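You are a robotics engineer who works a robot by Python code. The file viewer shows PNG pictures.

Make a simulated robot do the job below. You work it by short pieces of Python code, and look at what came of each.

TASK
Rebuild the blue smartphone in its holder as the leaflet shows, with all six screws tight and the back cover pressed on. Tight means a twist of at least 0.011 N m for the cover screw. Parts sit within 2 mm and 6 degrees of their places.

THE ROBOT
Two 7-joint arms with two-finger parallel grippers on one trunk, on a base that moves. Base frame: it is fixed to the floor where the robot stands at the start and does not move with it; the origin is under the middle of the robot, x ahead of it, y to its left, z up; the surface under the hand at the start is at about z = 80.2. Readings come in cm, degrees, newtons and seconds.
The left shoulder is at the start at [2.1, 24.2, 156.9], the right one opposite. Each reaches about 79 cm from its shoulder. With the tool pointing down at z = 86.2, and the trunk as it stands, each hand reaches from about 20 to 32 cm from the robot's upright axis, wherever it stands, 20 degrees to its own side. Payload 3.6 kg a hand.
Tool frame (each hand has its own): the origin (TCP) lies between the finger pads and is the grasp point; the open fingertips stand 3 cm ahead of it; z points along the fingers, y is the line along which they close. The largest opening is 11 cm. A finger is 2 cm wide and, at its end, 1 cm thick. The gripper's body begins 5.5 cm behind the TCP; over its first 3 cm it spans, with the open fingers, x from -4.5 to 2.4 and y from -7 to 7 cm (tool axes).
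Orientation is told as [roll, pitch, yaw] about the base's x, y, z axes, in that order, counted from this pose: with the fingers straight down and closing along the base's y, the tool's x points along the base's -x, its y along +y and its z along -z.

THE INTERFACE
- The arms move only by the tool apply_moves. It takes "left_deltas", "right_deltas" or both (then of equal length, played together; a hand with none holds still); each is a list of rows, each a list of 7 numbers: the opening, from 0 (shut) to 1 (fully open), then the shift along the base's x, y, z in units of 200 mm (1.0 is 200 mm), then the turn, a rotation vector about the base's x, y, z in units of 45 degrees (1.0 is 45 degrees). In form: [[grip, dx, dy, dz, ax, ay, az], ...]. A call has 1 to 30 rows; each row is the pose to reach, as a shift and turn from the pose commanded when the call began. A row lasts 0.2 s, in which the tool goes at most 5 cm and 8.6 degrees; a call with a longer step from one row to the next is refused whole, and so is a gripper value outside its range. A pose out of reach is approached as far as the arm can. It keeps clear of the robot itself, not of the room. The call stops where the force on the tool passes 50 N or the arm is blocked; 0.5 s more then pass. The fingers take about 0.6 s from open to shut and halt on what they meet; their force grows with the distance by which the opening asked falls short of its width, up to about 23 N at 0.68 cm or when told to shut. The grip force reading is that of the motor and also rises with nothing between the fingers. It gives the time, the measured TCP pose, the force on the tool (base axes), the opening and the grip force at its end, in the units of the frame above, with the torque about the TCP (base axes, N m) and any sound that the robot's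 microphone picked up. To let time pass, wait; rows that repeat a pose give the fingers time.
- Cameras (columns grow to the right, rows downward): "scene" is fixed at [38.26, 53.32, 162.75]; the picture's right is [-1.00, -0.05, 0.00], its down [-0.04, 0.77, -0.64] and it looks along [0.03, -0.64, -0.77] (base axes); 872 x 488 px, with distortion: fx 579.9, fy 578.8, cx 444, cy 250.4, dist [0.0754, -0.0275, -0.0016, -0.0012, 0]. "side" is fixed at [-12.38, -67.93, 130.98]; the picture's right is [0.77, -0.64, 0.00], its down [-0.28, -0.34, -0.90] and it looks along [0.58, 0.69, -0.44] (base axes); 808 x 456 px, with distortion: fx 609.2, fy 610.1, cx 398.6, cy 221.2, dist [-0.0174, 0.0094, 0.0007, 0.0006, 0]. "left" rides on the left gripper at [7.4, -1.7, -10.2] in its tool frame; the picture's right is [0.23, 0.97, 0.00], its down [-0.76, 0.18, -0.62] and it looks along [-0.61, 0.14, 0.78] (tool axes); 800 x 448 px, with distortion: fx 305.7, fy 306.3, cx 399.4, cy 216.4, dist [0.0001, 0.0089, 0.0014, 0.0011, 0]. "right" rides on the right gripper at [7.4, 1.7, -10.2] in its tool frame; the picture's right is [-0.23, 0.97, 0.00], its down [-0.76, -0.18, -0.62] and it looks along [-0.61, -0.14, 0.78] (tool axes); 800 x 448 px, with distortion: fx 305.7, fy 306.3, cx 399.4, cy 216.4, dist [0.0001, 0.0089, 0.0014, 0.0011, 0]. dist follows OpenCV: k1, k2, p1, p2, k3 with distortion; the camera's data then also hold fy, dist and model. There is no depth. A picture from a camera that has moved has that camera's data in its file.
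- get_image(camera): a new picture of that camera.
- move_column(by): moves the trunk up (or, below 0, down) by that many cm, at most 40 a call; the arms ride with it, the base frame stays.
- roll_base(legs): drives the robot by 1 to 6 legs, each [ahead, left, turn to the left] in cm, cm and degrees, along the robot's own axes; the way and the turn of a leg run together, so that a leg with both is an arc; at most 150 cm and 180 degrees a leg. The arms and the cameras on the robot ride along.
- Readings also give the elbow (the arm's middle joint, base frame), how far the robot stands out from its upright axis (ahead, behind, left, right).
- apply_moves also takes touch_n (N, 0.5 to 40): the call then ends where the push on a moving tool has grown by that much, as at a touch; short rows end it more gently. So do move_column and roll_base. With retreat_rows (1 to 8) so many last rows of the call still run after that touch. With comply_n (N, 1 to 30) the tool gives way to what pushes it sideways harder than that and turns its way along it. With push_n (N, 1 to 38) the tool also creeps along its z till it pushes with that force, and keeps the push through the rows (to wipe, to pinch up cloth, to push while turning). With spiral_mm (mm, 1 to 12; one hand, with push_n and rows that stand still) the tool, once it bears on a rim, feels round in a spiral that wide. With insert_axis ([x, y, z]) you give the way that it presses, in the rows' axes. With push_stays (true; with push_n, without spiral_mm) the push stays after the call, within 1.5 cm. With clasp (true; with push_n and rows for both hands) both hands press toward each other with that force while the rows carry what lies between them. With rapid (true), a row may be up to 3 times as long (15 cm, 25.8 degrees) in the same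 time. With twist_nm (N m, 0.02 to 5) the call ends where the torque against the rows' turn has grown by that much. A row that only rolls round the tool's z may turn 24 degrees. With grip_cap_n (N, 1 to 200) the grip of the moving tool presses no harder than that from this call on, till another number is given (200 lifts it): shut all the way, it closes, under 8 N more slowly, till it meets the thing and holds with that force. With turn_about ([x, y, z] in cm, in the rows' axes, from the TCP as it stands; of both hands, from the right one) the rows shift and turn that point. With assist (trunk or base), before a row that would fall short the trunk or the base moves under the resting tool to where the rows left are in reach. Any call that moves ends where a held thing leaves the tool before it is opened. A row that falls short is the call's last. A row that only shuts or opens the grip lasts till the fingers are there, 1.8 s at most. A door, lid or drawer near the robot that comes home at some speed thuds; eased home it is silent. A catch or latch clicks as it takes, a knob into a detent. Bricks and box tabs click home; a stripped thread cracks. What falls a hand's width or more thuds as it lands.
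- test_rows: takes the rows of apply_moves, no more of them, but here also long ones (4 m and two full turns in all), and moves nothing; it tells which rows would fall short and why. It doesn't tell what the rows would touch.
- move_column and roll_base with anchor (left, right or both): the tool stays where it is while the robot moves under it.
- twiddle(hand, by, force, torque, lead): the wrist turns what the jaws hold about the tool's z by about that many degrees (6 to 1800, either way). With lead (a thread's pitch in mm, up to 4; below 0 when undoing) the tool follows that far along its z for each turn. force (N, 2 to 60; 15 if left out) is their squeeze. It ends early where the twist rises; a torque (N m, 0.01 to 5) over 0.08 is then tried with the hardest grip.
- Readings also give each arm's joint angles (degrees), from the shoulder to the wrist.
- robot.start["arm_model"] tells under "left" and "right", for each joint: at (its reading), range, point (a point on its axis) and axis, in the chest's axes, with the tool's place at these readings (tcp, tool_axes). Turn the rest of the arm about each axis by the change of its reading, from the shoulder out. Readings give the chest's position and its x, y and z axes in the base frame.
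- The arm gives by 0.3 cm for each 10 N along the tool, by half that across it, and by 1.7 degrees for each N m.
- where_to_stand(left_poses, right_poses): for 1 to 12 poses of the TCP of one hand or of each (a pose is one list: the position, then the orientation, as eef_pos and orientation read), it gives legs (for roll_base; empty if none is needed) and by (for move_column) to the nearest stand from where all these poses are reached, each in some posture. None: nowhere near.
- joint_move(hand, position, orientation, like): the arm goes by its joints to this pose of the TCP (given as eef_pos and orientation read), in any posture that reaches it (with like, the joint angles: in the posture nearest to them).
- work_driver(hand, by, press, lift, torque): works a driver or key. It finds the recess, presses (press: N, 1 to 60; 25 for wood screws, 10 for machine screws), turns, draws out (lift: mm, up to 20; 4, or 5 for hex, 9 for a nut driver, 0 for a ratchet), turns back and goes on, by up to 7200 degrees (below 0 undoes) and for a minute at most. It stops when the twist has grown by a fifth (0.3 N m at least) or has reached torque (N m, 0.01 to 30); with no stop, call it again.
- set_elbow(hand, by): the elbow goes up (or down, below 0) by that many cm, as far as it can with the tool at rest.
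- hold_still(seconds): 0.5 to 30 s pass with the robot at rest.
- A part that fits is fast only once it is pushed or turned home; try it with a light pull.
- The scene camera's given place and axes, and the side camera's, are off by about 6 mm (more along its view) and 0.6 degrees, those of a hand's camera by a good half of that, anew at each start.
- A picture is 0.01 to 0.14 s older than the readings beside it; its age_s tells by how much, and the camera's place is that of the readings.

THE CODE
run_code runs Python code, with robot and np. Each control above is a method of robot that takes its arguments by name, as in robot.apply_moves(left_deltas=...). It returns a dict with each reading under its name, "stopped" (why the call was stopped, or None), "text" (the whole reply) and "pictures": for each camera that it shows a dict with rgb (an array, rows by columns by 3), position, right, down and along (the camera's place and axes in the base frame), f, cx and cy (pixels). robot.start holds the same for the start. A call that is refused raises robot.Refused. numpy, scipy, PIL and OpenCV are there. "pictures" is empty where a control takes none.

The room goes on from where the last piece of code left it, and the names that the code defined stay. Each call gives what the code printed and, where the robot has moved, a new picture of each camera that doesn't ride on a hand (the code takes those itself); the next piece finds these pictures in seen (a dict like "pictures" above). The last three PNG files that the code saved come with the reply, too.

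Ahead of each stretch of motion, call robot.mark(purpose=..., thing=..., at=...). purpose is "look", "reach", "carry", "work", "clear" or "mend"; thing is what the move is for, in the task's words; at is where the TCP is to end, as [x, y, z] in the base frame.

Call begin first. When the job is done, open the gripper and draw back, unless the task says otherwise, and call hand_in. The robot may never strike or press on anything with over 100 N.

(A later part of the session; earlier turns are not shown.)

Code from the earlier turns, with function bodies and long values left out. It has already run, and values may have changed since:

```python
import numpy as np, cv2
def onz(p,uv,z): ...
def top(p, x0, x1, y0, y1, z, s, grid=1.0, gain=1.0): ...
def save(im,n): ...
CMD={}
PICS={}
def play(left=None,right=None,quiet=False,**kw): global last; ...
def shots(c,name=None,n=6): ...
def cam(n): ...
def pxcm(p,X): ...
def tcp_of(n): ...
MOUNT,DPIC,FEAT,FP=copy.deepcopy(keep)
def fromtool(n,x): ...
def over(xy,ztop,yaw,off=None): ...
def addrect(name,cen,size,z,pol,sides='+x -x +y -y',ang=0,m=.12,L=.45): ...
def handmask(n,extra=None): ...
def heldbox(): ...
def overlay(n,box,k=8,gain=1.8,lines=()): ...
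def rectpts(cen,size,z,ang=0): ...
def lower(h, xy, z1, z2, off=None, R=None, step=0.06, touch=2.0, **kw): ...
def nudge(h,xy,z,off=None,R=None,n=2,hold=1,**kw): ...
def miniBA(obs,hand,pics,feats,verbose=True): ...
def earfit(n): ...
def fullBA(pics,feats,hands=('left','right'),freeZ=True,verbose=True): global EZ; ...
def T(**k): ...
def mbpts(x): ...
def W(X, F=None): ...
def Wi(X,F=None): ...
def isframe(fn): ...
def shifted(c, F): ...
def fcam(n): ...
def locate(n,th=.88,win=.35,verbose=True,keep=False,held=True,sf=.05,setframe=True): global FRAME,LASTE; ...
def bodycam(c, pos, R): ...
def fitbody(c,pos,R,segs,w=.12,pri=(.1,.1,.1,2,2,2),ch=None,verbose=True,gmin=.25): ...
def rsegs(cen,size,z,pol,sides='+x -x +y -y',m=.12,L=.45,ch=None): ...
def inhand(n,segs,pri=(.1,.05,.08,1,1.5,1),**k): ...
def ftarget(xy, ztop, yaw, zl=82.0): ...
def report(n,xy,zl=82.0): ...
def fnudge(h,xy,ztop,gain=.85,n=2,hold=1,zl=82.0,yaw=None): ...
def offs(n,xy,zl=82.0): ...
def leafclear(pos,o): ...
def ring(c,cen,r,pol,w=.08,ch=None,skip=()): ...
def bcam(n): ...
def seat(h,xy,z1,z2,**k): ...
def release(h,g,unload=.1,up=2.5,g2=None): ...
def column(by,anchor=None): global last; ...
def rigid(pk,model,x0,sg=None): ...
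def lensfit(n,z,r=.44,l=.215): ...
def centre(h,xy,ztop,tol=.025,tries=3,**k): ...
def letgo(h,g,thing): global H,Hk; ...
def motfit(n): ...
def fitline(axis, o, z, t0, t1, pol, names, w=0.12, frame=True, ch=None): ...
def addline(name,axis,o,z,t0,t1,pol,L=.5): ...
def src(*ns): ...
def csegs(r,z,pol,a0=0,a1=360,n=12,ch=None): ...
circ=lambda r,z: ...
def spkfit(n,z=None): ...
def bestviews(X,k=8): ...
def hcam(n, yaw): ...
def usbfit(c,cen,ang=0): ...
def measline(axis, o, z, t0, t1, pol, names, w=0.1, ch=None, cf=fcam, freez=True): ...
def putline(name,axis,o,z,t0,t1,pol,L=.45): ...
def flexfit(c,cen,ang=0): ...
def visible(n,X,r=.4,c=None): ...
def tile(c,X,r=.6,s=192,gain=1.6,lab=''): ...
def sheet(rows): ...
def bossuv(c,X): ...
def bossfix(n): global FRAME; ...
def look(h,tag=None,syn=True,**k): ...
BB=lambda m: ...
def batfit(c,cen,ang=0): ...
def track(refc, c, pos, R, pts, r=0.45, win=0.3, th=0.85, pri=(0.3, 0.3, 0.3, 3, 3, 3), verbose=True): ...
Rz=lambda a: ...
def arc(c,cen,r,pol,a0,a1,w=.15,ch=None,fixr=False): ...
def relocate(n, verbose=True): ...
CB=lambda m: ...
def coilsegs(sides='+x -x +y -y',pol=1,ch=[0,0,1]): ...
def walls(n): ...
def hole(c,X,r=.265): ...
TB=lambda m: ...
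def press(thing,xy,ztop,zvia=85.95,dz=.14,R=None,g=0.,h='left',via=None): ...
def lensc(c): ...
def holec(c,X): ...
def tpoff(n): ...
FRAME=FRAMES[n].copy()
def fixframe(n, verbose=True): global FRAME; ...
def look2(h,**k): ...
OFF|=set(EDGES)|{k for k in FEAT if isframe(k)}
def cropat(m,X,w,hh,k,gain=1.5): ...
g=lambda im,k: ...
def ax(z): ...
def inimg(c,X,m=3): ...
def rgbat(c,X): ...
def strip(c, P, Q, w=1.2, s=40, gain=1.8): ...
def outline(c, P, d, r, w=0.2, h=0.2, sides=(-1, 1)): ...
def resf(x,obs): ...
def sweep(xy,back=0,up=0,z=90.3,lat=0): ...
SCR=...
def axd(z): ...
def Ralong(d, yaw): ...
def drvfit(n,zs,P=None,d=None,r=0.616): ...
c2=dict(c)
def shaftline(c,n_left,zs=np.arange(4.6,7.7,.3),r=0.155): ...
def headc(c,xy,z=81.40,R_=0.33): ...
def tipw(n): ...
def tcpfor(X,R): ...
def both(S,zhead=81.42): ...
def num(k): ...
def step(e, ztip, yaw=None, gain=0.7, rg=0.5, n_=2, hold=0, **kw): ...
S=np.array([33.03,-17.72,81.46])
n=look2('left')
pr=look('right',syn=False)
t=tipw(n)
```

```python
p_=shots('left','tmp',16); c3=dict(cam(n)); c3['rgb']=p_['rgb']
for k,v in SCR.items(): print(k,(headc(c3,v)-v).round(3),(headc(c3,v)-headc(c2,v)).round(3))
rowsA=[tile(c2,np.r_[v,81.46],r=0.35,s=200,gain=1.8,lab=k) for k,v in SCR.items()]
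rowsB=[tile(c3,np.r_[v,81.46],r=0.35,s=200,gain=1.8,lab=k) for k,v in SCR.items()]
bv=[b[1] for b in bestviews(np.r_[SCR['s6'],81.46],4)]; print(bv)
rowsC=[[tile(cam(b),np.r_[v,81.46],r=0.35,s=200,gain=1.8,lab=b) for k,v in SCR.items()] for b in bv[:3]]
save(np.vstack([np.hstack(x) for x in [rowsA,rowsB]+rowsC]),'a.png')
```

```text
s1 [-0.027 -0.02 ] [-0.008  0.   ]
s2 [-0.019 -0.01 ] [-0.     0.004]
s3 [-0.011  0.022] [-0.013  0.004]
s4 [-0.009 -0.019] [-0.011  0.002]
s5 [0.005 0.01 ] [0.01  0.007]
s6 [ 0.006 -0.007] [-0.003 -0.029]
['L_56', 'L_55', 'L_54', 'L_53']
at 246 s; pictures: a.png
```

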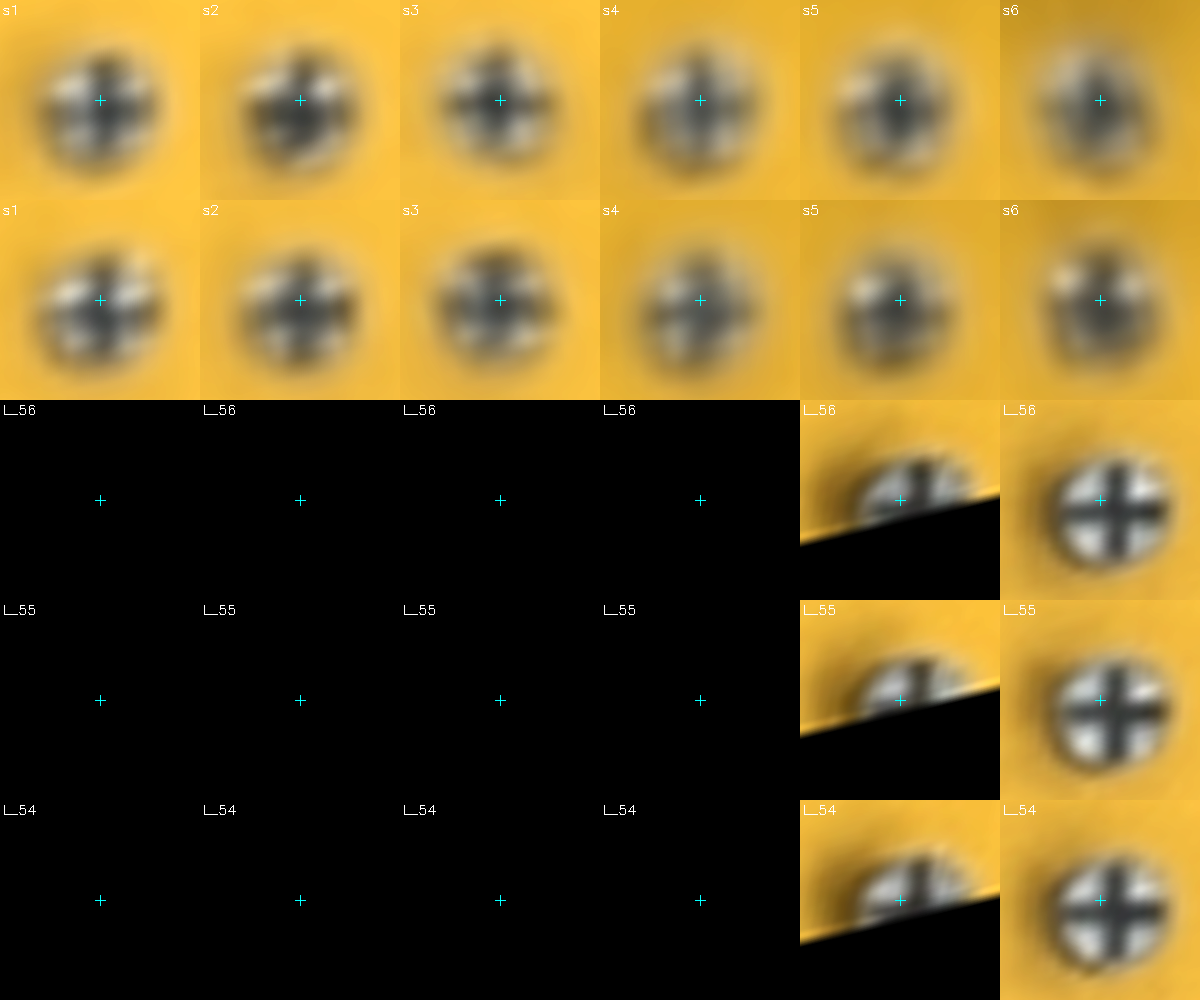

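```python
from scipy.ndimage import gaussian_filter
def crossfit(c,xy,z=81.5):
    # place of the dark cross on the bright head, in the plane z
    u=np.arange(-.45,.45,.01); U,V=np.meshgrid(u,u,indexing='ij'); X=np.stack([U+xy[0],V+xy[1],np.full_like(U,z)],-1)
    im=rgbat(c,X.reshape(-1,3)).reshape(U.shape+(3,)); B=im[...,2]-np.median(im[...,2])
    t=np.arange(-.25,.251,.01); A,Bb=np.meshgrid(t,t,indexing='ij'); T_=((np.hypot(A,Bb)<.185)&(abs(A)>.045)&(abs(Bb)>.045)).astype(float)
    T_=gaussian_filter(T_,0.55/pxcm(c,np.r_[xy,z])/.01)
    m=cv2.matchTemplate(B.astype(np.float32),T_.astype(np.float32),cv2.TM_CCOEFF_NORMED); i,j=np.unravel_index(m.argmax(),m.shape)
    return np.array([xy[0]+u[i+25],xy[1]+u[j+25],z]),m.max()
for k in('s6','s3','s5','s2'):
    X=np.r_[SCR[k],81.5]; ob=[]
    for pc,b in bestviews(X,60):
        if pc<17 or b[0] not in 'LR' or not b[1]=='_': continue
        if int(b[2:].rstrip('abcdefghijklmnopqrstuvwxyz'))>131: continue
        c=cam(b); P,q=crossfit(c,X[:2])
        if q>.75: ob.append((b,c['position'],P,q))
    A=np.zeros((3,3)); bb=np.zeros(3)
    for b,o,P,q in ob:
        v=(P-o)/np.linalg.norm(P-o); M=np.eye(3)-np.outer(v,v); A+=M; bb+=M@o
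    Y=np.linalg.solve(A,bb); print(k,len(ob),Y.round(3))
    if k=='s6':
        for b,o,P,q in ob: print('  ',b,o.round(1),(P-X).round(2)[:2],round(q,2),(o+(P-o)*(Y[2]-o[2])/(P[2]-o[2])-Y).round(2)[:2])
```

```text
s6 18 [ 32.949 -17.736  81.618]
   L_56 [ 30.3 -12.6  95.9] [-0.05 -0.05] 0.9 [ 0.01 -0.01]
   L_55 [ 30.3 -12.6  95.9] [-0.05 -0.04] 0.91 [ 0.01 -0.  ]
   L_54 [ 30.3 -12.6  95.9] [-0.05 -0.04] 0.91 [ 0.01 -0.  ]
   L_53 [ 30.3 -12.7  96.3] [-0.06 -0.04] 0.91 [ 0. -0.]
   L_87 [27.9 -7.5 95.5] [-0.04 -0.08] 0.8 [-0.  0.]
   L_88 [27.8 -7.6 95.5] [-0.04 -0.09] 0.84 [-0.   -0.01]
   L_86 [27.9 -7.5 95.5] [-0.04 -0.09] 0.8 [-0.   -0.01]
   L_84 [28.  -7.6 95.7] [-0.04 -0.09] 0.8 [ 0.   -0.01]
   L_85 [27.8 -7.5 95.6] [-0.04 -0.08] 0.81 [-0.  0.]
   L_83 [27.9 -7.4 95.9] [-0.05 -0.09] 0.81 [-0.01 -0.01]
   L_124 [ 28.5 -12.7  95.9] [-0.04 -0.03] 0.87 [0.01 0.01]
   L_125 [ 28.5 -12.7  96.1] [-0.05 -0.03] 0.85 [-0.    0.01]
   L_127 [ 28.  -12.7  95.6] [-0.05 -0.02] 0.84 [-0.01  0.02]
   L_126 [ 28.  -12.7  95.6] [-0.05 -0.02] 0.84 [-0.01  0.02]
   L_123 [ 28.5 -12.7  96.3] [-0.04 -0.04] 0.83 [ 0.01 -0.  ]
   L_48 [ 26.  -12.8  95.9] [-0.03 -0.04] 0.84 [-0. -0.]
   L_47 [ 26.  -12.8  95.9] [-0.04 -0.04] 0.78 [-0.01 -0.  ]
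   L_128 [ 28.1 -12.8 102.4] [-0.05 -0.02] 0.8 [0. 0.]
s3 3 [ 30.042 -17.377  82.628]
s5 15 [ 32.943 -20.326  81.626]
s2 3 [ 30.086 -19.861  82.502]
at 246 s; pictures: none, as the robot has not moved
```

```python
HEAD={}
for k in SCR:
    X=np.r_[SCR[k],81.5]; ob=[]
    for b in PICS:
        if b[:2] not in('L_','R_'): continue
        nb=int(''.join(ch for ch in b[2:6] if ch.isdigit()))
        if b[0]=='L' and nb>132 or nb>135: continue
        c=cam(b)
        if not inimg(c,X[None],8) or pxcm(c,X)<10: continue
        if b[0]=='L' and nb!=132 and not visible(b,X): continue
        P,q=crossfit(c,X[:2])
        if q>.6: ob.append((b,c['position'],P,q,pxcm(c,X)))
    # weight by direction so that one side does not rule
    vs=np.array([(P-o)/np.linalg.norm(P-o) for b,o,P,q,px in ob]); dens=(np.exp(-(np.linalg.norm(vs[:,None]-vs[None],axis=2)/.2)**2)).sum(1)
    w=np.ones(len(ob))
    for it in range(5):
        A=np.zeros((3,3)); bb=np.zeros(3)
        for (b,o,P,q,px),v,dn,wi in zip(ob,vs,dens,w):
            M=(np.eye(3)-np.outer(v,v))*wi*px**2/dn; A+=M; bb+=M@o
        Y=np.linalg.solve(A,bb); rs=np.array([(o+(P-o)*(Y[2]-o[2])/(P[2]-o[2])-Y)[:2] for b,o,P,q,px in ob]); w=1/(1+(np.linalg.norm(rs,axis=1)/.04)**2)
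    print(k,len(ob),Y.round(3)); HEAD[k]=Y
    if k=='s6':
        for (b,o,P,q,px),r_ in zip(ob,rs): print('  ',b,o.round(1),round(q,2),round(px),r_.round(2))
```

```text
s1 8 [ 30.368 -22.945  81.576]
s2 9 [ 30.367 -20.34   81.584]
s3 8 [ 30.354 -17.731  81.614]
s4 13 [ 32.963 -22.947  81.583]
s5 22 [ 32.943 -20.33   81.622]
s6 26 [ 32.95  -17.745  81.618]
   R_11 [ 21.8 -30.6  96.4] 0.71 14 [ 0.   -0.07]
   L_36 [26.4 -1.7 98. ] 0.73 24 [-0.01 -0.02]
   L_46 [ 25.9 -12.8  96.2] 0.73 20 [0.   0.01]
   L_47 [ 26.  -12.8  95.9] 0.78 20 [-0.02  0.01]
   L_48 [ 26.  -12.8  95.9] 0.84 20 [-0.01  0.01]
   L_53 [ 30.3 -12.7  96.3] 0.91 27 [-0.    0.01]
   L_54 [ 30.3 -12.6  95.9] 0.91 27 [0.01 0.01]
   L_55 [ 30.3 -12.6  95.9] 0.91 27 [0.01 0.01]
   L_56 [ 30.3 -12.6  95.9] 0.9 27 [ 0.01 -0.  ]
   L_83 [27.9 -7.4 95.9] 0.81 26 [-0.01 -0.  ]
   L_84 [28.  -7.6 95.7] 0.8 26 [-0. -0.]
   L_85 [27.8 -7.5 95.6] 0.81 26 [-0.    0.01]
   L_86 [27.9 -7.5 95.5] 0.8 26 [-0.  0.]
   L_87 [27.9 -7.5 95.5] 0.8 26 [-0.    0.01]
   L_88 [27.8 -7.6 95.5] 0.84 26 [-0.  0.]
   L_105 [41.7 -9.8 95.5] 0.63 16 [ 0.   -0.03]
   L_106 [41.5  1.9 95.8] 0.61 14 [-0.04 -0.03]
   L_111 [45.  -9.7 95.5] 0.66 13 [-0.02 -0.02]
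   L_117 [43.5  1.7 95.8] 0.6 13 [-0.01 -0.02]
   L_123 [ 28.5 -12.7  96.3] 0.83 24 [0. 0.]
   L_124 [ 28.5 -12.7  95.9] 0.87 24 [0.   0.02]
   L_125 [ 28.5 -12.7  96.1] 0.85 24 [-0.01  0.02]
   L_126 [ 28.  -12.7  95.6] 0.84 24 [-0.01  0.03]
   L_127 [ 28.  -12.7  95.6] 0.84 24 [-0.01  0.03]
   L_128 [ 28.1 -12.8 102.4] 0.8 17 [0.   0.01]
   L_132 [ 25.3 -19.3 101.5] 0.74 15 [0.01 0.01]
at 246 s; pictures: none, as the robot has not moved
```

```python
print(src('measline') or '')
use=['L_56','L_87','L_127','L_105','L_111','L_132','L_128','R_133','R_11','L_48','L_36','L_106','L_117']
ims=[]
for b in ['L_87','L_105','R_11','L_132']:
    ims.append(top(cam(b),28.6,35,-24.8,-15.8,81.4,55,gain=1.6 if b[0]=='L' else 1.1))
print([i.shape for i in ims])
save(np.vstack([np.hstack(ims[:2]),np.hstack(ims[2:])]),'a.png')
save(np.hstack([cropat(b,HEAD['s6'],12,12,16,1.8) for b in['L_87','L_36','L_105']]),'b.png')
```

```text
?? measline

[(351, 495, 3), (351, 495, 3), (351, 495, 3), (351, 495, 3)]
at 246 s; pictures: a.png, b.png
```

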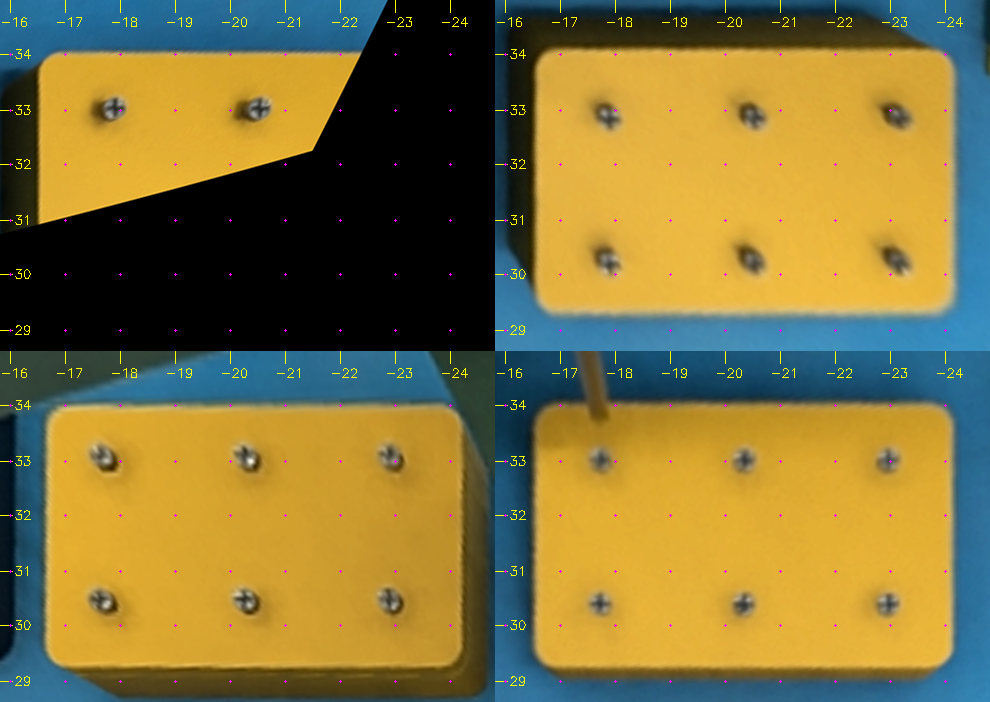

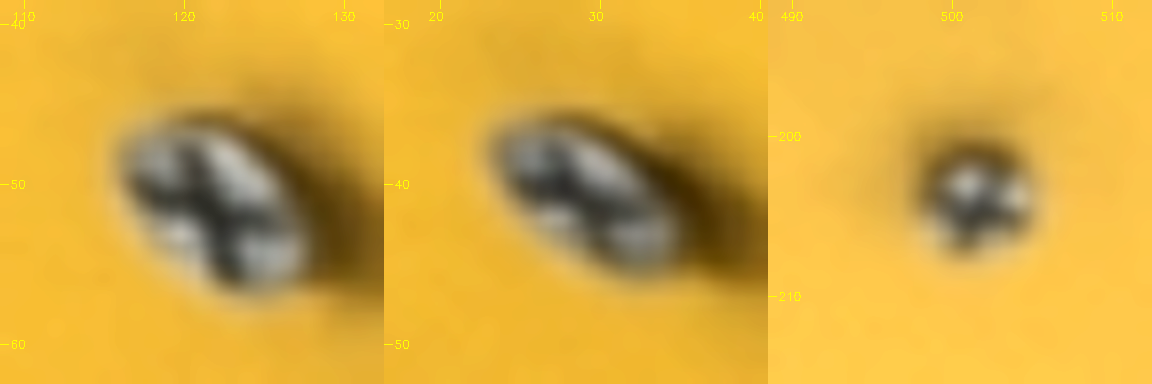

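```python
print({k:FEAT[k] for k in('s1','s6')})
# regular 2.6 cm grid
G=np.array([[HEAD[k][0]+(HEAD[k][2]-81.6)*0.3,HEAD[k][1]] for k in SCR]); print(G.round(3))
HEAD0={k:np.array([30.36 if i<3 else 32.96,-22.942+2.602*(i%3),81.6]) for i,k in enumerate(SCR)}
for k in SCR:
    f=FEAT[k]; Xn=onz(cam(f['ref']),f['uv'],81.6); print(k,(Xn-HEAD0[k]).round(3)); f['X']=Xn
sv=FRAME.copy()
for b in['L_132','L_134','L_136','L_138','L_140','L_142','R_133','R_135','R_137','R_139','R_141','R_143']:
    locate(b,setframe=False)
    c=cam(b); print('    heads',[ (crossfit(c,HEAD0[k][:2],81.6)[0]-HEAD0[k])[:2].round(2).tolist() for k in SCR])
```

```text
{'s1': {'ref': 'R_11', 'uv': array([523.2, 177. ]), 'X': array([ 30.4181112 , -22.93479294,  81.46      ]), 'r': 0.45}, 's6': {'ref': 'R_11', 'uv': array([591.8, 217. ]), 'X': array([ 33.03142478, -17.74028425,  81.46414091]), 'r': 0.45}}
[[ 30.361 -22.945]
 [ 30.362 -20.34 ]
 [ 30.358 -17.731]
 [ 32.958 -22.947]
 [ 32.95  -20.33 ]
 [ 32.956 -17.745]]
s1 [-0.022 -0.065  0.   ]
s2 [-0.021 -0.075  0.   ]
s3 [-0.036 -0.11   0.   ]
s4 [-0.05  -0.073  0.   ]
s5 [-0.041 -0.1    0.   ]
s6 [-0.033 -0.119  0.   ]
L_132 TCP [ 33.003 -17.826  91.375] [-0.33, 0.03, 0.07] read [ 33.05 -17.89  91.37] cmd [ 33.03 -17.74  91.3 ] feat 16+0 med 0.18 max 0.86
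    heads [[-0.02, 0.01], [-0.02, 0.02], [-0.01, 0.02], [0.0, 0.01], [-0.02, 0.01], [0.0, 0.0]]
L_134 TCP [ 33.045 -17.533  90.151] [0.07, -0.31, -0.32] read [ 32.98 -17.55  90.14] cmd [ 33.04 -17.72  90.16] feat 13+0 med 0.25 max 0.83
    heads [[-0.03, 0.01], [0.0, 0.01], [0.15, -0.02], [-0.03, 0.0], [0.0, 0.0], [-0.01, 0.0]]
L_136 TCP [ 33.004 -17.692  89.821] [0.09, -0.24, -0.29] read [ 33.03 -17.85  89.83] cmd [ 33.02 -17.67  89.87] feat 13+0 med 0.24 max 0.91
    heads [[-0.02, 0.0], [-0.01, 0.0], [0.01, 0.01], [-0.01, 0.0], [0.0, 0.0], [-0.02, -0.2]]
L_138 TCP [ 33.051 -17.811  89.538] [0.07, -0.23, -0.28] read [ 33.13 -17.85  89.61] cmd [ 33.   -17.72  89.58] feat 13+0 med 0.18 max 1.00
    heads [[-0.03, 0.0], [-0.01, 0.01], [-0.02, 0.01], [-0.02, -0.01], [0.01, 0.0], [-0.13, -0.2]]
L_140 TCP [ 33.053 -17.794  89.537] [0.07, -0.24, -0.29] read [ 33.13 -17.84  89.61] cmd [ 33.02 -17.77  89.46] feat 13+0 med 0.17 max 0.90
    heads [[-0.02, 0.0], [0.0, 0.0], [-0.01, 0.0], [-0.01, 0.0], [-0.01, 0.0], [-0.16, -0.18]]
L_142 TCP [ 33.058 -17.763  91.559] [0.04, -0.31, -0.3] read [ 33.03 -17.84  91.61] cmd [ 33.06 -17.79  91.55] feat 16+0 med 0.25 max 0.84
    heads [[-0.03, 0.02], [-0.01, 0.02], [-0.02, 0.01], [-0.02, 0.0], [-0.01, 0.0], [-0.01, -0.03]]
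R_133 TCP [ 32.09  -36.038  98.064] [0.28, 0.19, 10.18] read [ 32.01 -36.07  98.04] cmd [ 32.15 -36.13  98.01] feat 8+0 med 0.62 max 1.21
    heads [[-0.2, 0.01], [0.0, 0.02], [-0.01, 0.02], [0.0, 0.02], [0.0, 0.03], [0.0, 0.05]]
R_135 TCP [ 32.09  -36.009  98.063] [0.28, 0.2, 10.16] read [ 32.01 -36.05  98.04] cmd [ 32.15 -36.13  98.01] feat 8+0 med 0.55 max 0.97
    heads [[0.0, 0.03], [0.0, 0.04], [0.0, 0.03], [0.19, 0.02], [0.0, 0.04], [0.02, 0.04]]
R_137 TCP [ 32.079 -36.024  98.068] [0.29, 0.19, 10.17] read [ 32.   -36.07  98.04] cmd [ 32.15 -36.13  98.01] feat 7+0 med 0.48 max 1.03
    heads [[0.0, 0.04], [0.0, 0.04], [0.0, 0.04], [0.19, 0.02], [-0.01, 0.05], [-0.17, 0.02]]
R_139 TCP [ 32.077 -36.025  98.067] [0.29, 0.2, 10.16] read [ 32.   -36.07  98.04] cmd [ 32.15 -36.13  98.01] feat 7+0 med 0.46 max 1.02
    heads [[0.0, 0.03], [-0.01, 0.03], [-0.01, 0.04], [0.19, 0.02], [0.0, 0.04], [0.19, -0.12]]
R_141 TCP [ 32.079 -36.017  98.069] [0.29, 0.2, 10.16] read [ 32.   -36.07  98.04] cmd [ 32.15 -36.13  98.01] feat 6+0 med 0.33 max 1.08
    heads [[0.0, 0.04], [0.0, 0.04], [0.0, 0.05], [0.19, 0.02], [0.0, 0.05], [0.19, -0.13]]
R_143 TCP [ 32.078 -36.034  98.068] [0.29, 0.19, 10.18] read [ 32.   -36.07  98.04] cmd [ 32.15 -36.13  98.01] feat 8+0 med 0.68 max 1.04
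    heads [[0.0, 0.01], [0.0, 0.03], [0.0, 0.03], [-0.01, 0.01], [0.0, 0.03], [0.03, -0.01]]
at 246 s; pictures: none, as the robot has not moved
```

```python
OFF|={'s1','s2','s3','s4','s5','s6'}
p_=shots('right','tmp',16); cr=dict(cam('R_143')); cr['rgb']=p_['rgb']
print(shaftline(cr,'L_142',np.arange(6.1,7.8,.3)))
p,R=tcp_of('L_142')
im=strip(cr,p+R[:,2]*8.8,p+R[:,2]*6.8,w=.5,s=300,gain=1.5)
for z in np.arange(7,8.7,.1):
    y=int((z-6.8)*300); cv2.line(im,(0,y),(15,y),(255,255,0),1); cv2.putText(im,'%.1f'%z,(18,y+4),0,.4,(255,255,0),1)
im2=strip(c3,p+R[:,2]*8.8,p+R[:,2]*6.8,w=.5,s=300,gain=1.8)
p,R=tcp_of('L_134'); im3=strip(cam('R_135'),p+R[:,2]*8.8,p+R[:,2]*6.8,w=.5,s=300,gain=1.2)
p,R=tcp_of('L_136'); im4=strip(cam('R_137'),p+R[:,2]*8.8,p+R[:,2]*6.8,w=.5,s=300,gain=1.2)
p,R=tcp_of('L_140'); im5=strip(cam('R_141'),p+R[:,2]*8.8,p+R[:,2]*6.8,w=.5,s=300,gain=1.2)
save(np.hstack([im,im2,im3,im4,im5]),'a.png')
```

```text
[[6.1   0.023 0.01  0.34 ]
 [6.4   0.023 0.01  0.34 ]
 [6.7   0.023 0.01  0.34 ]
 [7.    0.023 0.01  0.35 ]
 [7.3   0.018 0.008 0.35 ]
 [7.6   0.016 0.007 0.365]]
at 246 s; pictures: a.png
```

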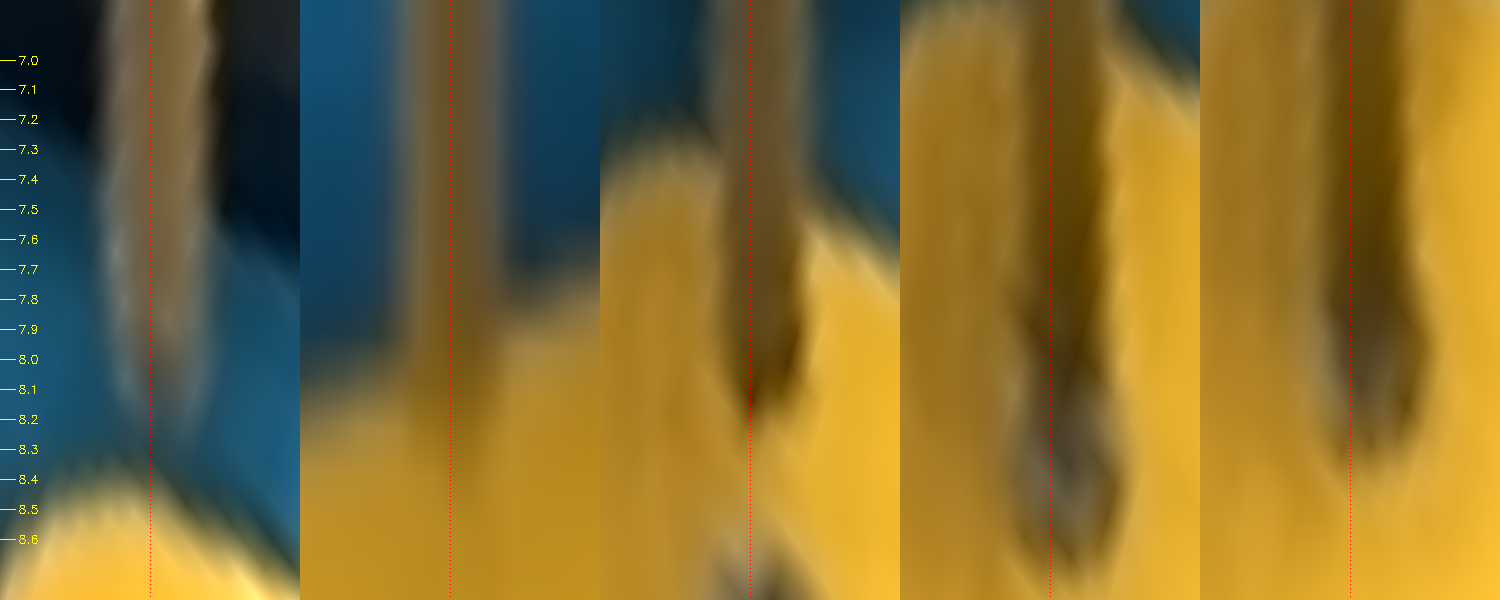

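```python
TIP=np.array([0.02,0.008,8.12])
S=np.array([32.955,-17.765,81.6])
robot.mark(purpose='mend',thing='seat the bit in the first screw again, centred',at=[32.96,-17.77,89.55])
r=step(S[:2]-tipw(n)[:2],81.85,gain=0.85,rg=0.5,n_=4)
def both(S,save_=True):
    n=look2('left'); pr=look('right',syn=False)
    t=tipw(n); e=S[:2]-t[:2]
    print('tip',t.round(3),'e',e.round(3))
    p,R=tcp_of(n)
    if save_: save(np.hstack([cropat(n,S,15,15,20,1.8),cropat(pr,S,15,15,20,1.2),strip(cam(pr),p+R[:,2]*9.2,p+R[:,2]*7.2,w=.5,s=300,gain=1.2)[:600]]),'a.png')
    return n,pr,e
n,pr,e=both(S)
```

```text
left t 247.7 pos [33.0, -17.7, 89.8] ori [0.0, 0.3, -0.3] F [0.1, 0.4, -0.9] gap 1.26 gF 23.3 q [64, -2, -104, 94, 89, -96, 143]
  >> left joints allow a turn about the tool's z of: [310.0, -30.0]
L_144 TCP [ 32.894 -17.718  89.802] [0.04, 0.36, -0.28] read [ 33.  -17.7  89.8] cmd [ 32.97 -17.77  89.97] feat 13+0 med 0.25 max 1.00
   frame [ 0.034 -0.013] 2
R_145 TCP [ 32.08  -36.02   98.068] [0.29, 0.2, 10.16] read [ 32.   -36.07  98.04] cmd [ 32.15 -36.13  98.01] feat 6+0 med 0.36 max 1.09
tip [ 32.822 -17.705  81.682] e [ 0.133 -0.06 ]
at 248 s; pictures: scene, side, a.png
```

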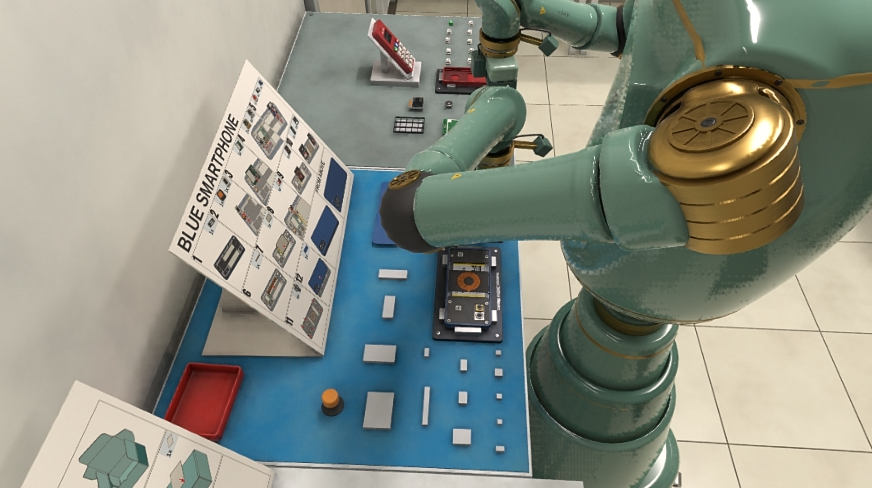

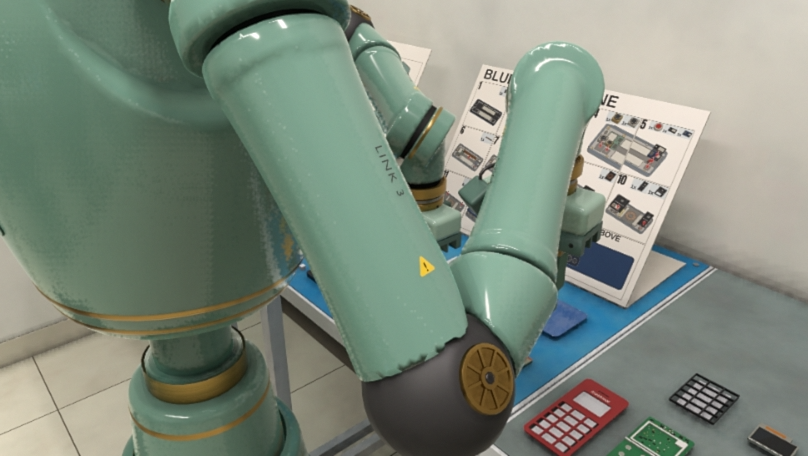

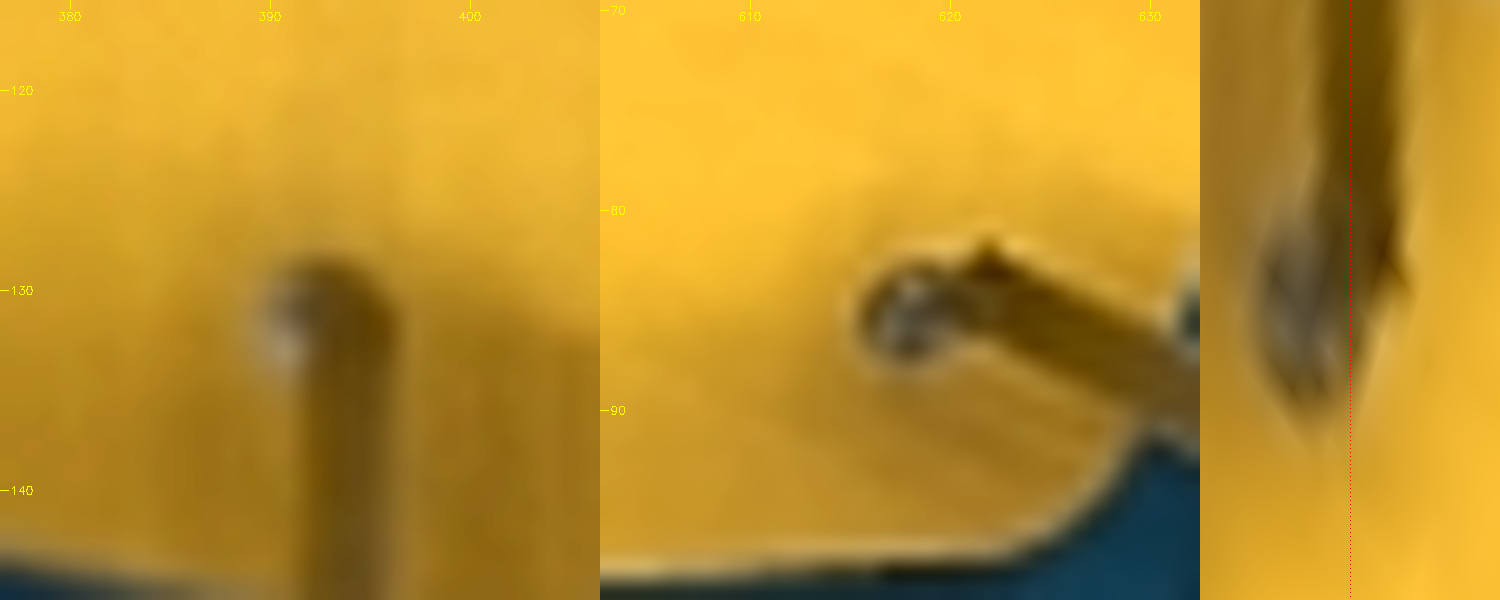

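```python
r=step(e,81.68,gain=0.75,rg=0,n_=2)
n,pr,e=both(S)
```

```text
left t 248.1 pos [33.0, -17.89, 89.68] ori [0.0, 0.3, -0.3] F [0.3, -0.6, 0.4] gap 1.26 gF 23.1 q [65, -2, -104, 94, 89, -96, 143]
  >> left joints allow a turn about the tool's z of: [310.0, -30.0]
L_146 TCP [ 32.998 -17.768  89.857] [0.07, 0.25, -0.3] read [ 33.   -17.89  89.68] cmd [ 32.99 -17.76  89.8 ] feat 13+0 med 0.18 max 0.80
   frame [ 0.038 -0.015] 2
R_147 TCP [ 32.079 -36.023  98.069] [0.29, 0.19, 10.16] read [ 32.   -36.07  98.04] cmd [ 32.15 -36.13  98.01] feat 7+0 med 0.41 max 1.05
tip [ 32.942 -17.75   81.737] e [ 0.013 -0.015]
at 248 s; pictures: scene, side, a.png
```

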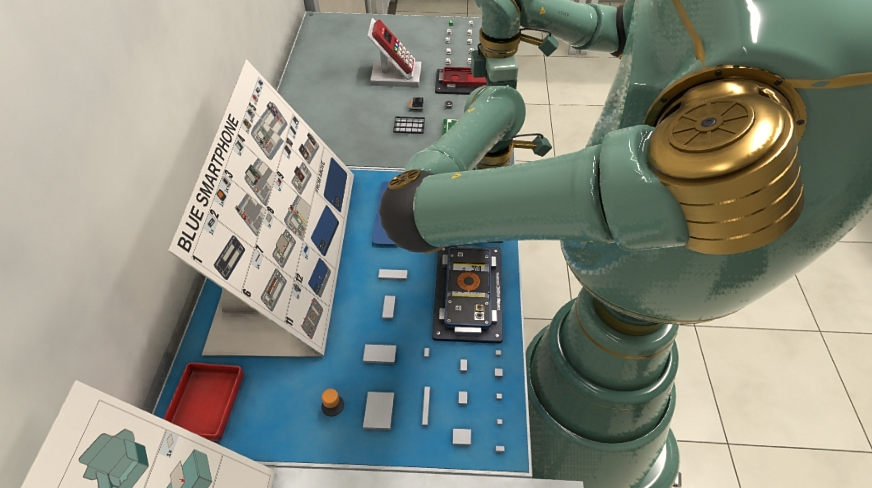

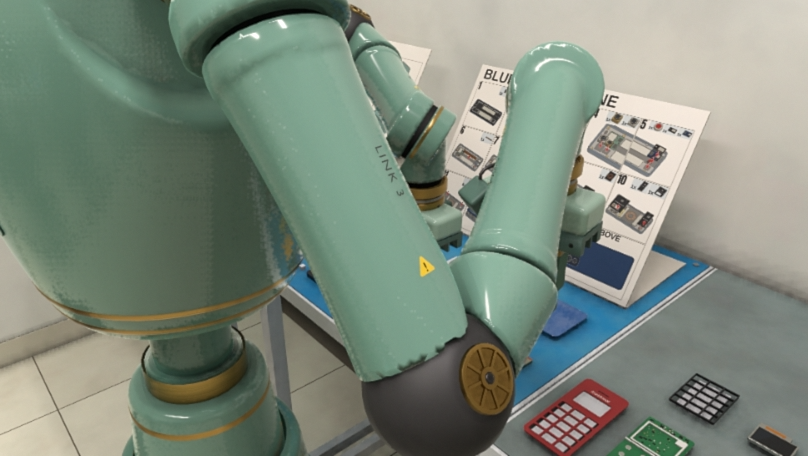

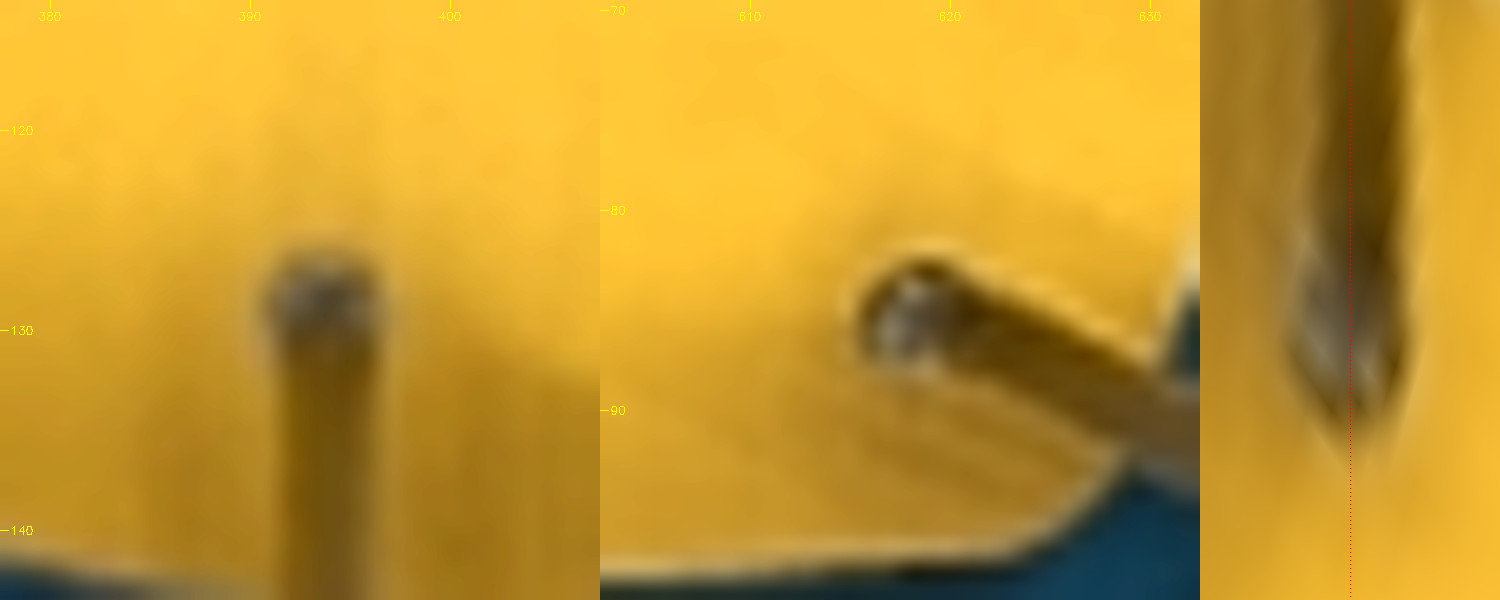

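```python
r=step([0.02,-0.01],81.30,gain=1,rg=0,n_=3,hold=3)
n,pr,e=both(S)
```

```text
left t 249.4 pos [32.97, -17.86, 89.53] ori [0.0, 0.2, -0.3] F [0.1, -1.1, 0.3] gap 1.26 gF 23.2 q [64, -2, -104, 93, 89, -96, 142]
  >> left_mean force: [0.0, -0.28, 0.48]
  >> right_mean force: [-0.05, 0.02, 0.0]
  >> left joints allow a turn about the tool's z of: [310.0, -30.0]
L_148 TCP [ 33.069 -17.865  89.53 ] [0.01, 0.25, -0.29] read [ 32.97 -17.86  89.53] cmd [ 33.02 -17.78  89.42] feat 13+0 med 0.26 max 0.94
   frame [ 0.037 -0.01 ] 2
R_149 TCP [ 32.075 -36.013  98.062] [0.29, 0.2, 10.18] read [ 32.   -36.07  98.04] cmd [ 32.15 -36.13  98.01] feat 7+0 med 0.47 max 1.15
tip [ 33.013 -17.856  81.41 ] e [-0.058  0.091]
at 249 s; pictures: scene, side, a.png
```

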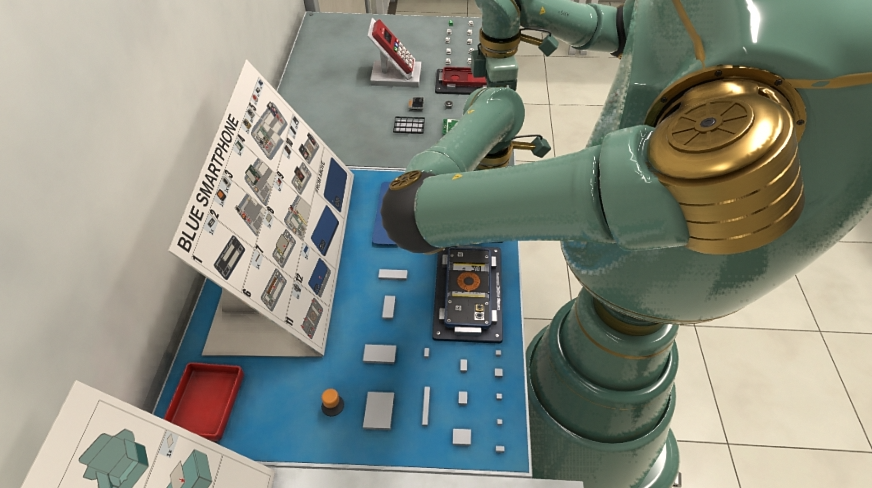

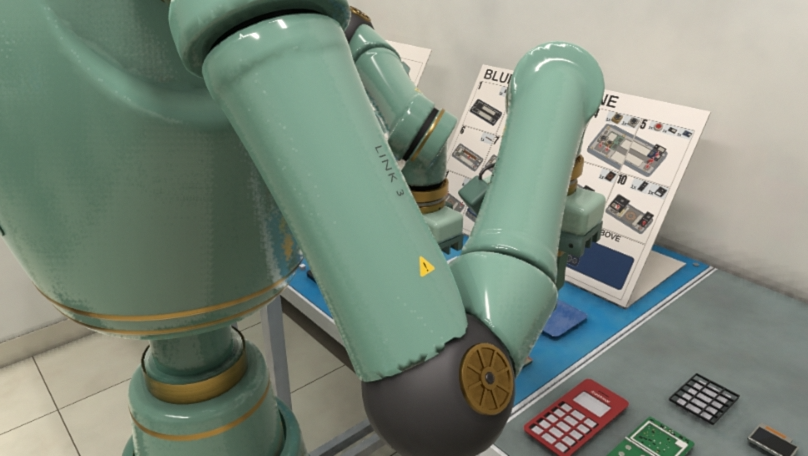

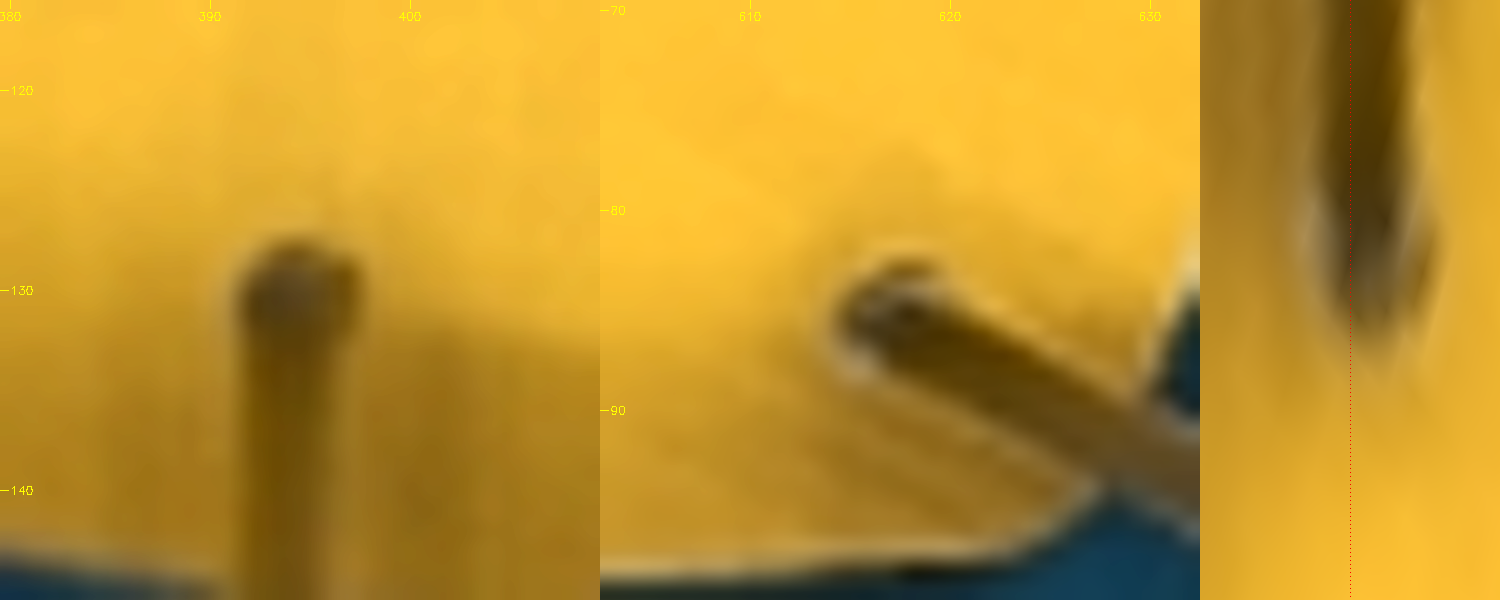

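```python
r=step(e,81.28,yaw=-20,gain=0.9,rg=0,n_=4,hold=3)
n,pr,e=both(S)
```

```text
left t 250.9 pos [32.99, -17.87, 89.45] ori [0.1, 0.2, -20.1] F [1.0, -1.5, 4.3] gap 1.26 gF 22.6 q [64, -2, -104, 93, 89, -96, 123]
  >> left_mean force: [0.21, -0.82, 3.69]
  >> right_mean force: [0.07, 0.26, -0.01]
  >> left joints allow a turn about the tool's z of: [290.0, -50.0]
L_150 TCP [ 32.986 -17.846  89.459] [0.13, 0.21, -20.12] read [ 32.99 -17.87  89.45] cmd [ 33.01 -17.8   89.4 ] feat 13+0 med 0.27 max 0.99
   frame [ 0.036 -0.003] 2
R_151 TCP [ 32.064 -36.022  98.057] [0.29, 0.2, 10.16] read [ 31.99 -36.07  98.04] cmd [ 32.15 -36.13  98.01] feat 6+0 med 0.46 max 1.03
tip [ 32.948 -17.804  81.339] e [0.007 0.039]
at 251 s; pictures: scene, side, a.png
```

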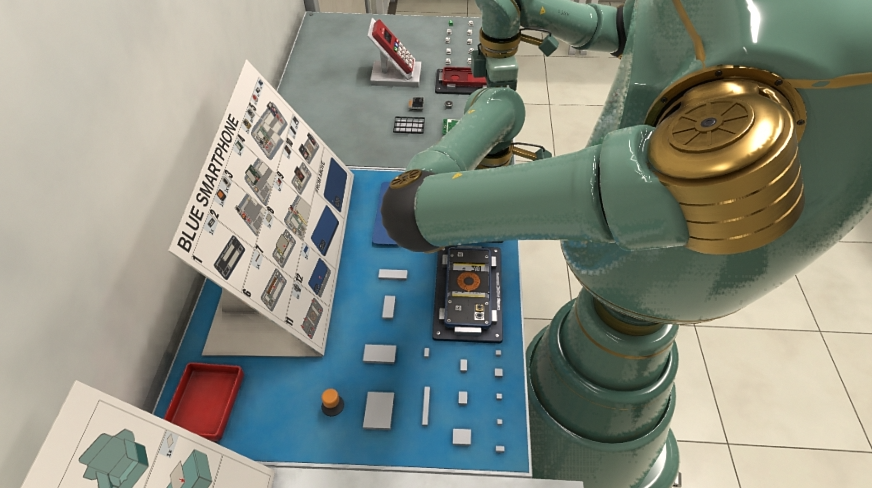

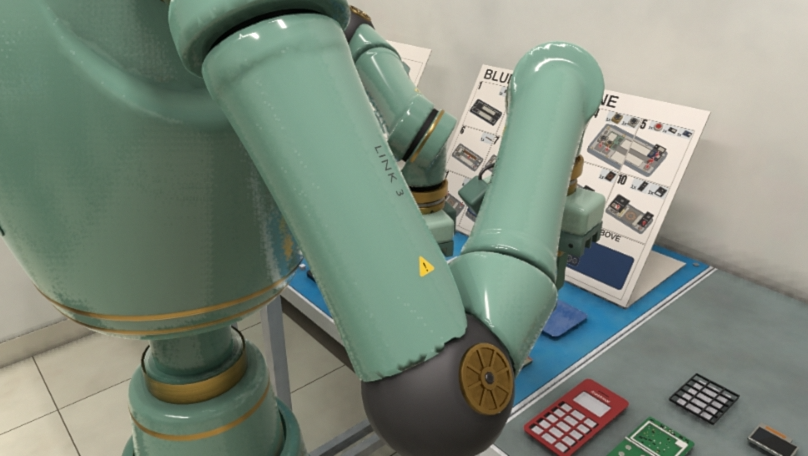

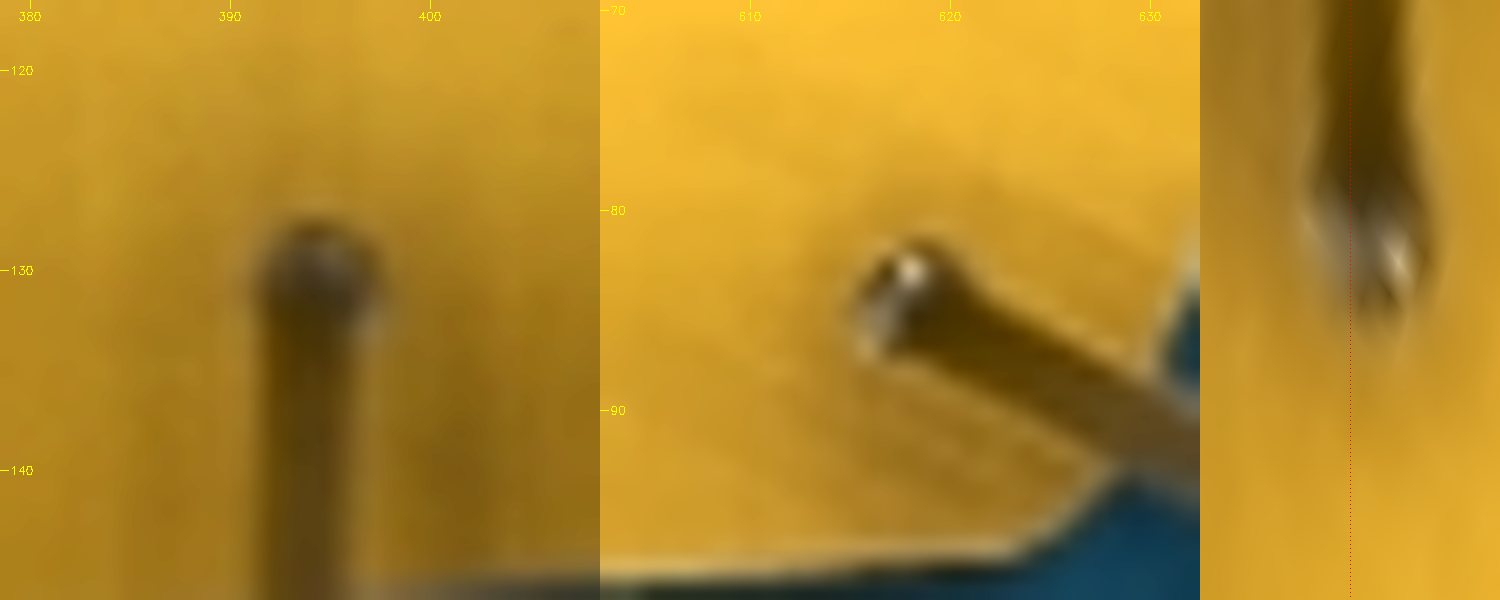

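```python
robot.mark(purpose='carry',thing='first screw to its hole',at=[32.6,-11.25,90.9])
p,R=CMD['left']
d=np.array([0.03,-0.03,0])
r=play(left=[(p+d+[0,0,z],R,0.0) for z in(.15,.3,.5,.8,1.2,1.6,1.8)])
n=look2('left'); pr=look('right',syn=False)
t=tipw(n); print(t)
save(np.vstack([np.hstack([cropat(n,t-[0,0,.8],22,18,15,1.8),cropat(pr,t-[0,0,.8],22,18,15,1.2)])]),'a.png')
```

```text
left t 252.6 pos [33.04, -17.88, 91.16] ori [0.3, 0.4, -20.0] F [0.1, 0.1, 0.5] gap 1.26 gF 23.1 q [66, -2, -104, 95, 92, -98, 125]
  >> left joints allow a turn about the tool's z of: [290.0, -40.0]
L_152 TCP [ 33.069 -17.844  91.122] [0.27, 0.37, -19.94] read [ 33.04 -17.88  91.16] cmd [ 33.02 -17.88  91.26] feat 15+0 med 0.28 max 0.87
   frame [ 0.036 -0.011] 2
R_153 TCP [ 32.079 -36.017  98.071] [0.29, 0.2, 10.16] read [ 32.   -36.07  98.04] cmd [ 32.15 -36.13  98.01] feat 6+0 med 0.34 max 1.17
[ 33.01664113 -17.77668467  83.00291657]
at 253 s; pictures: scene, side, a.png
```

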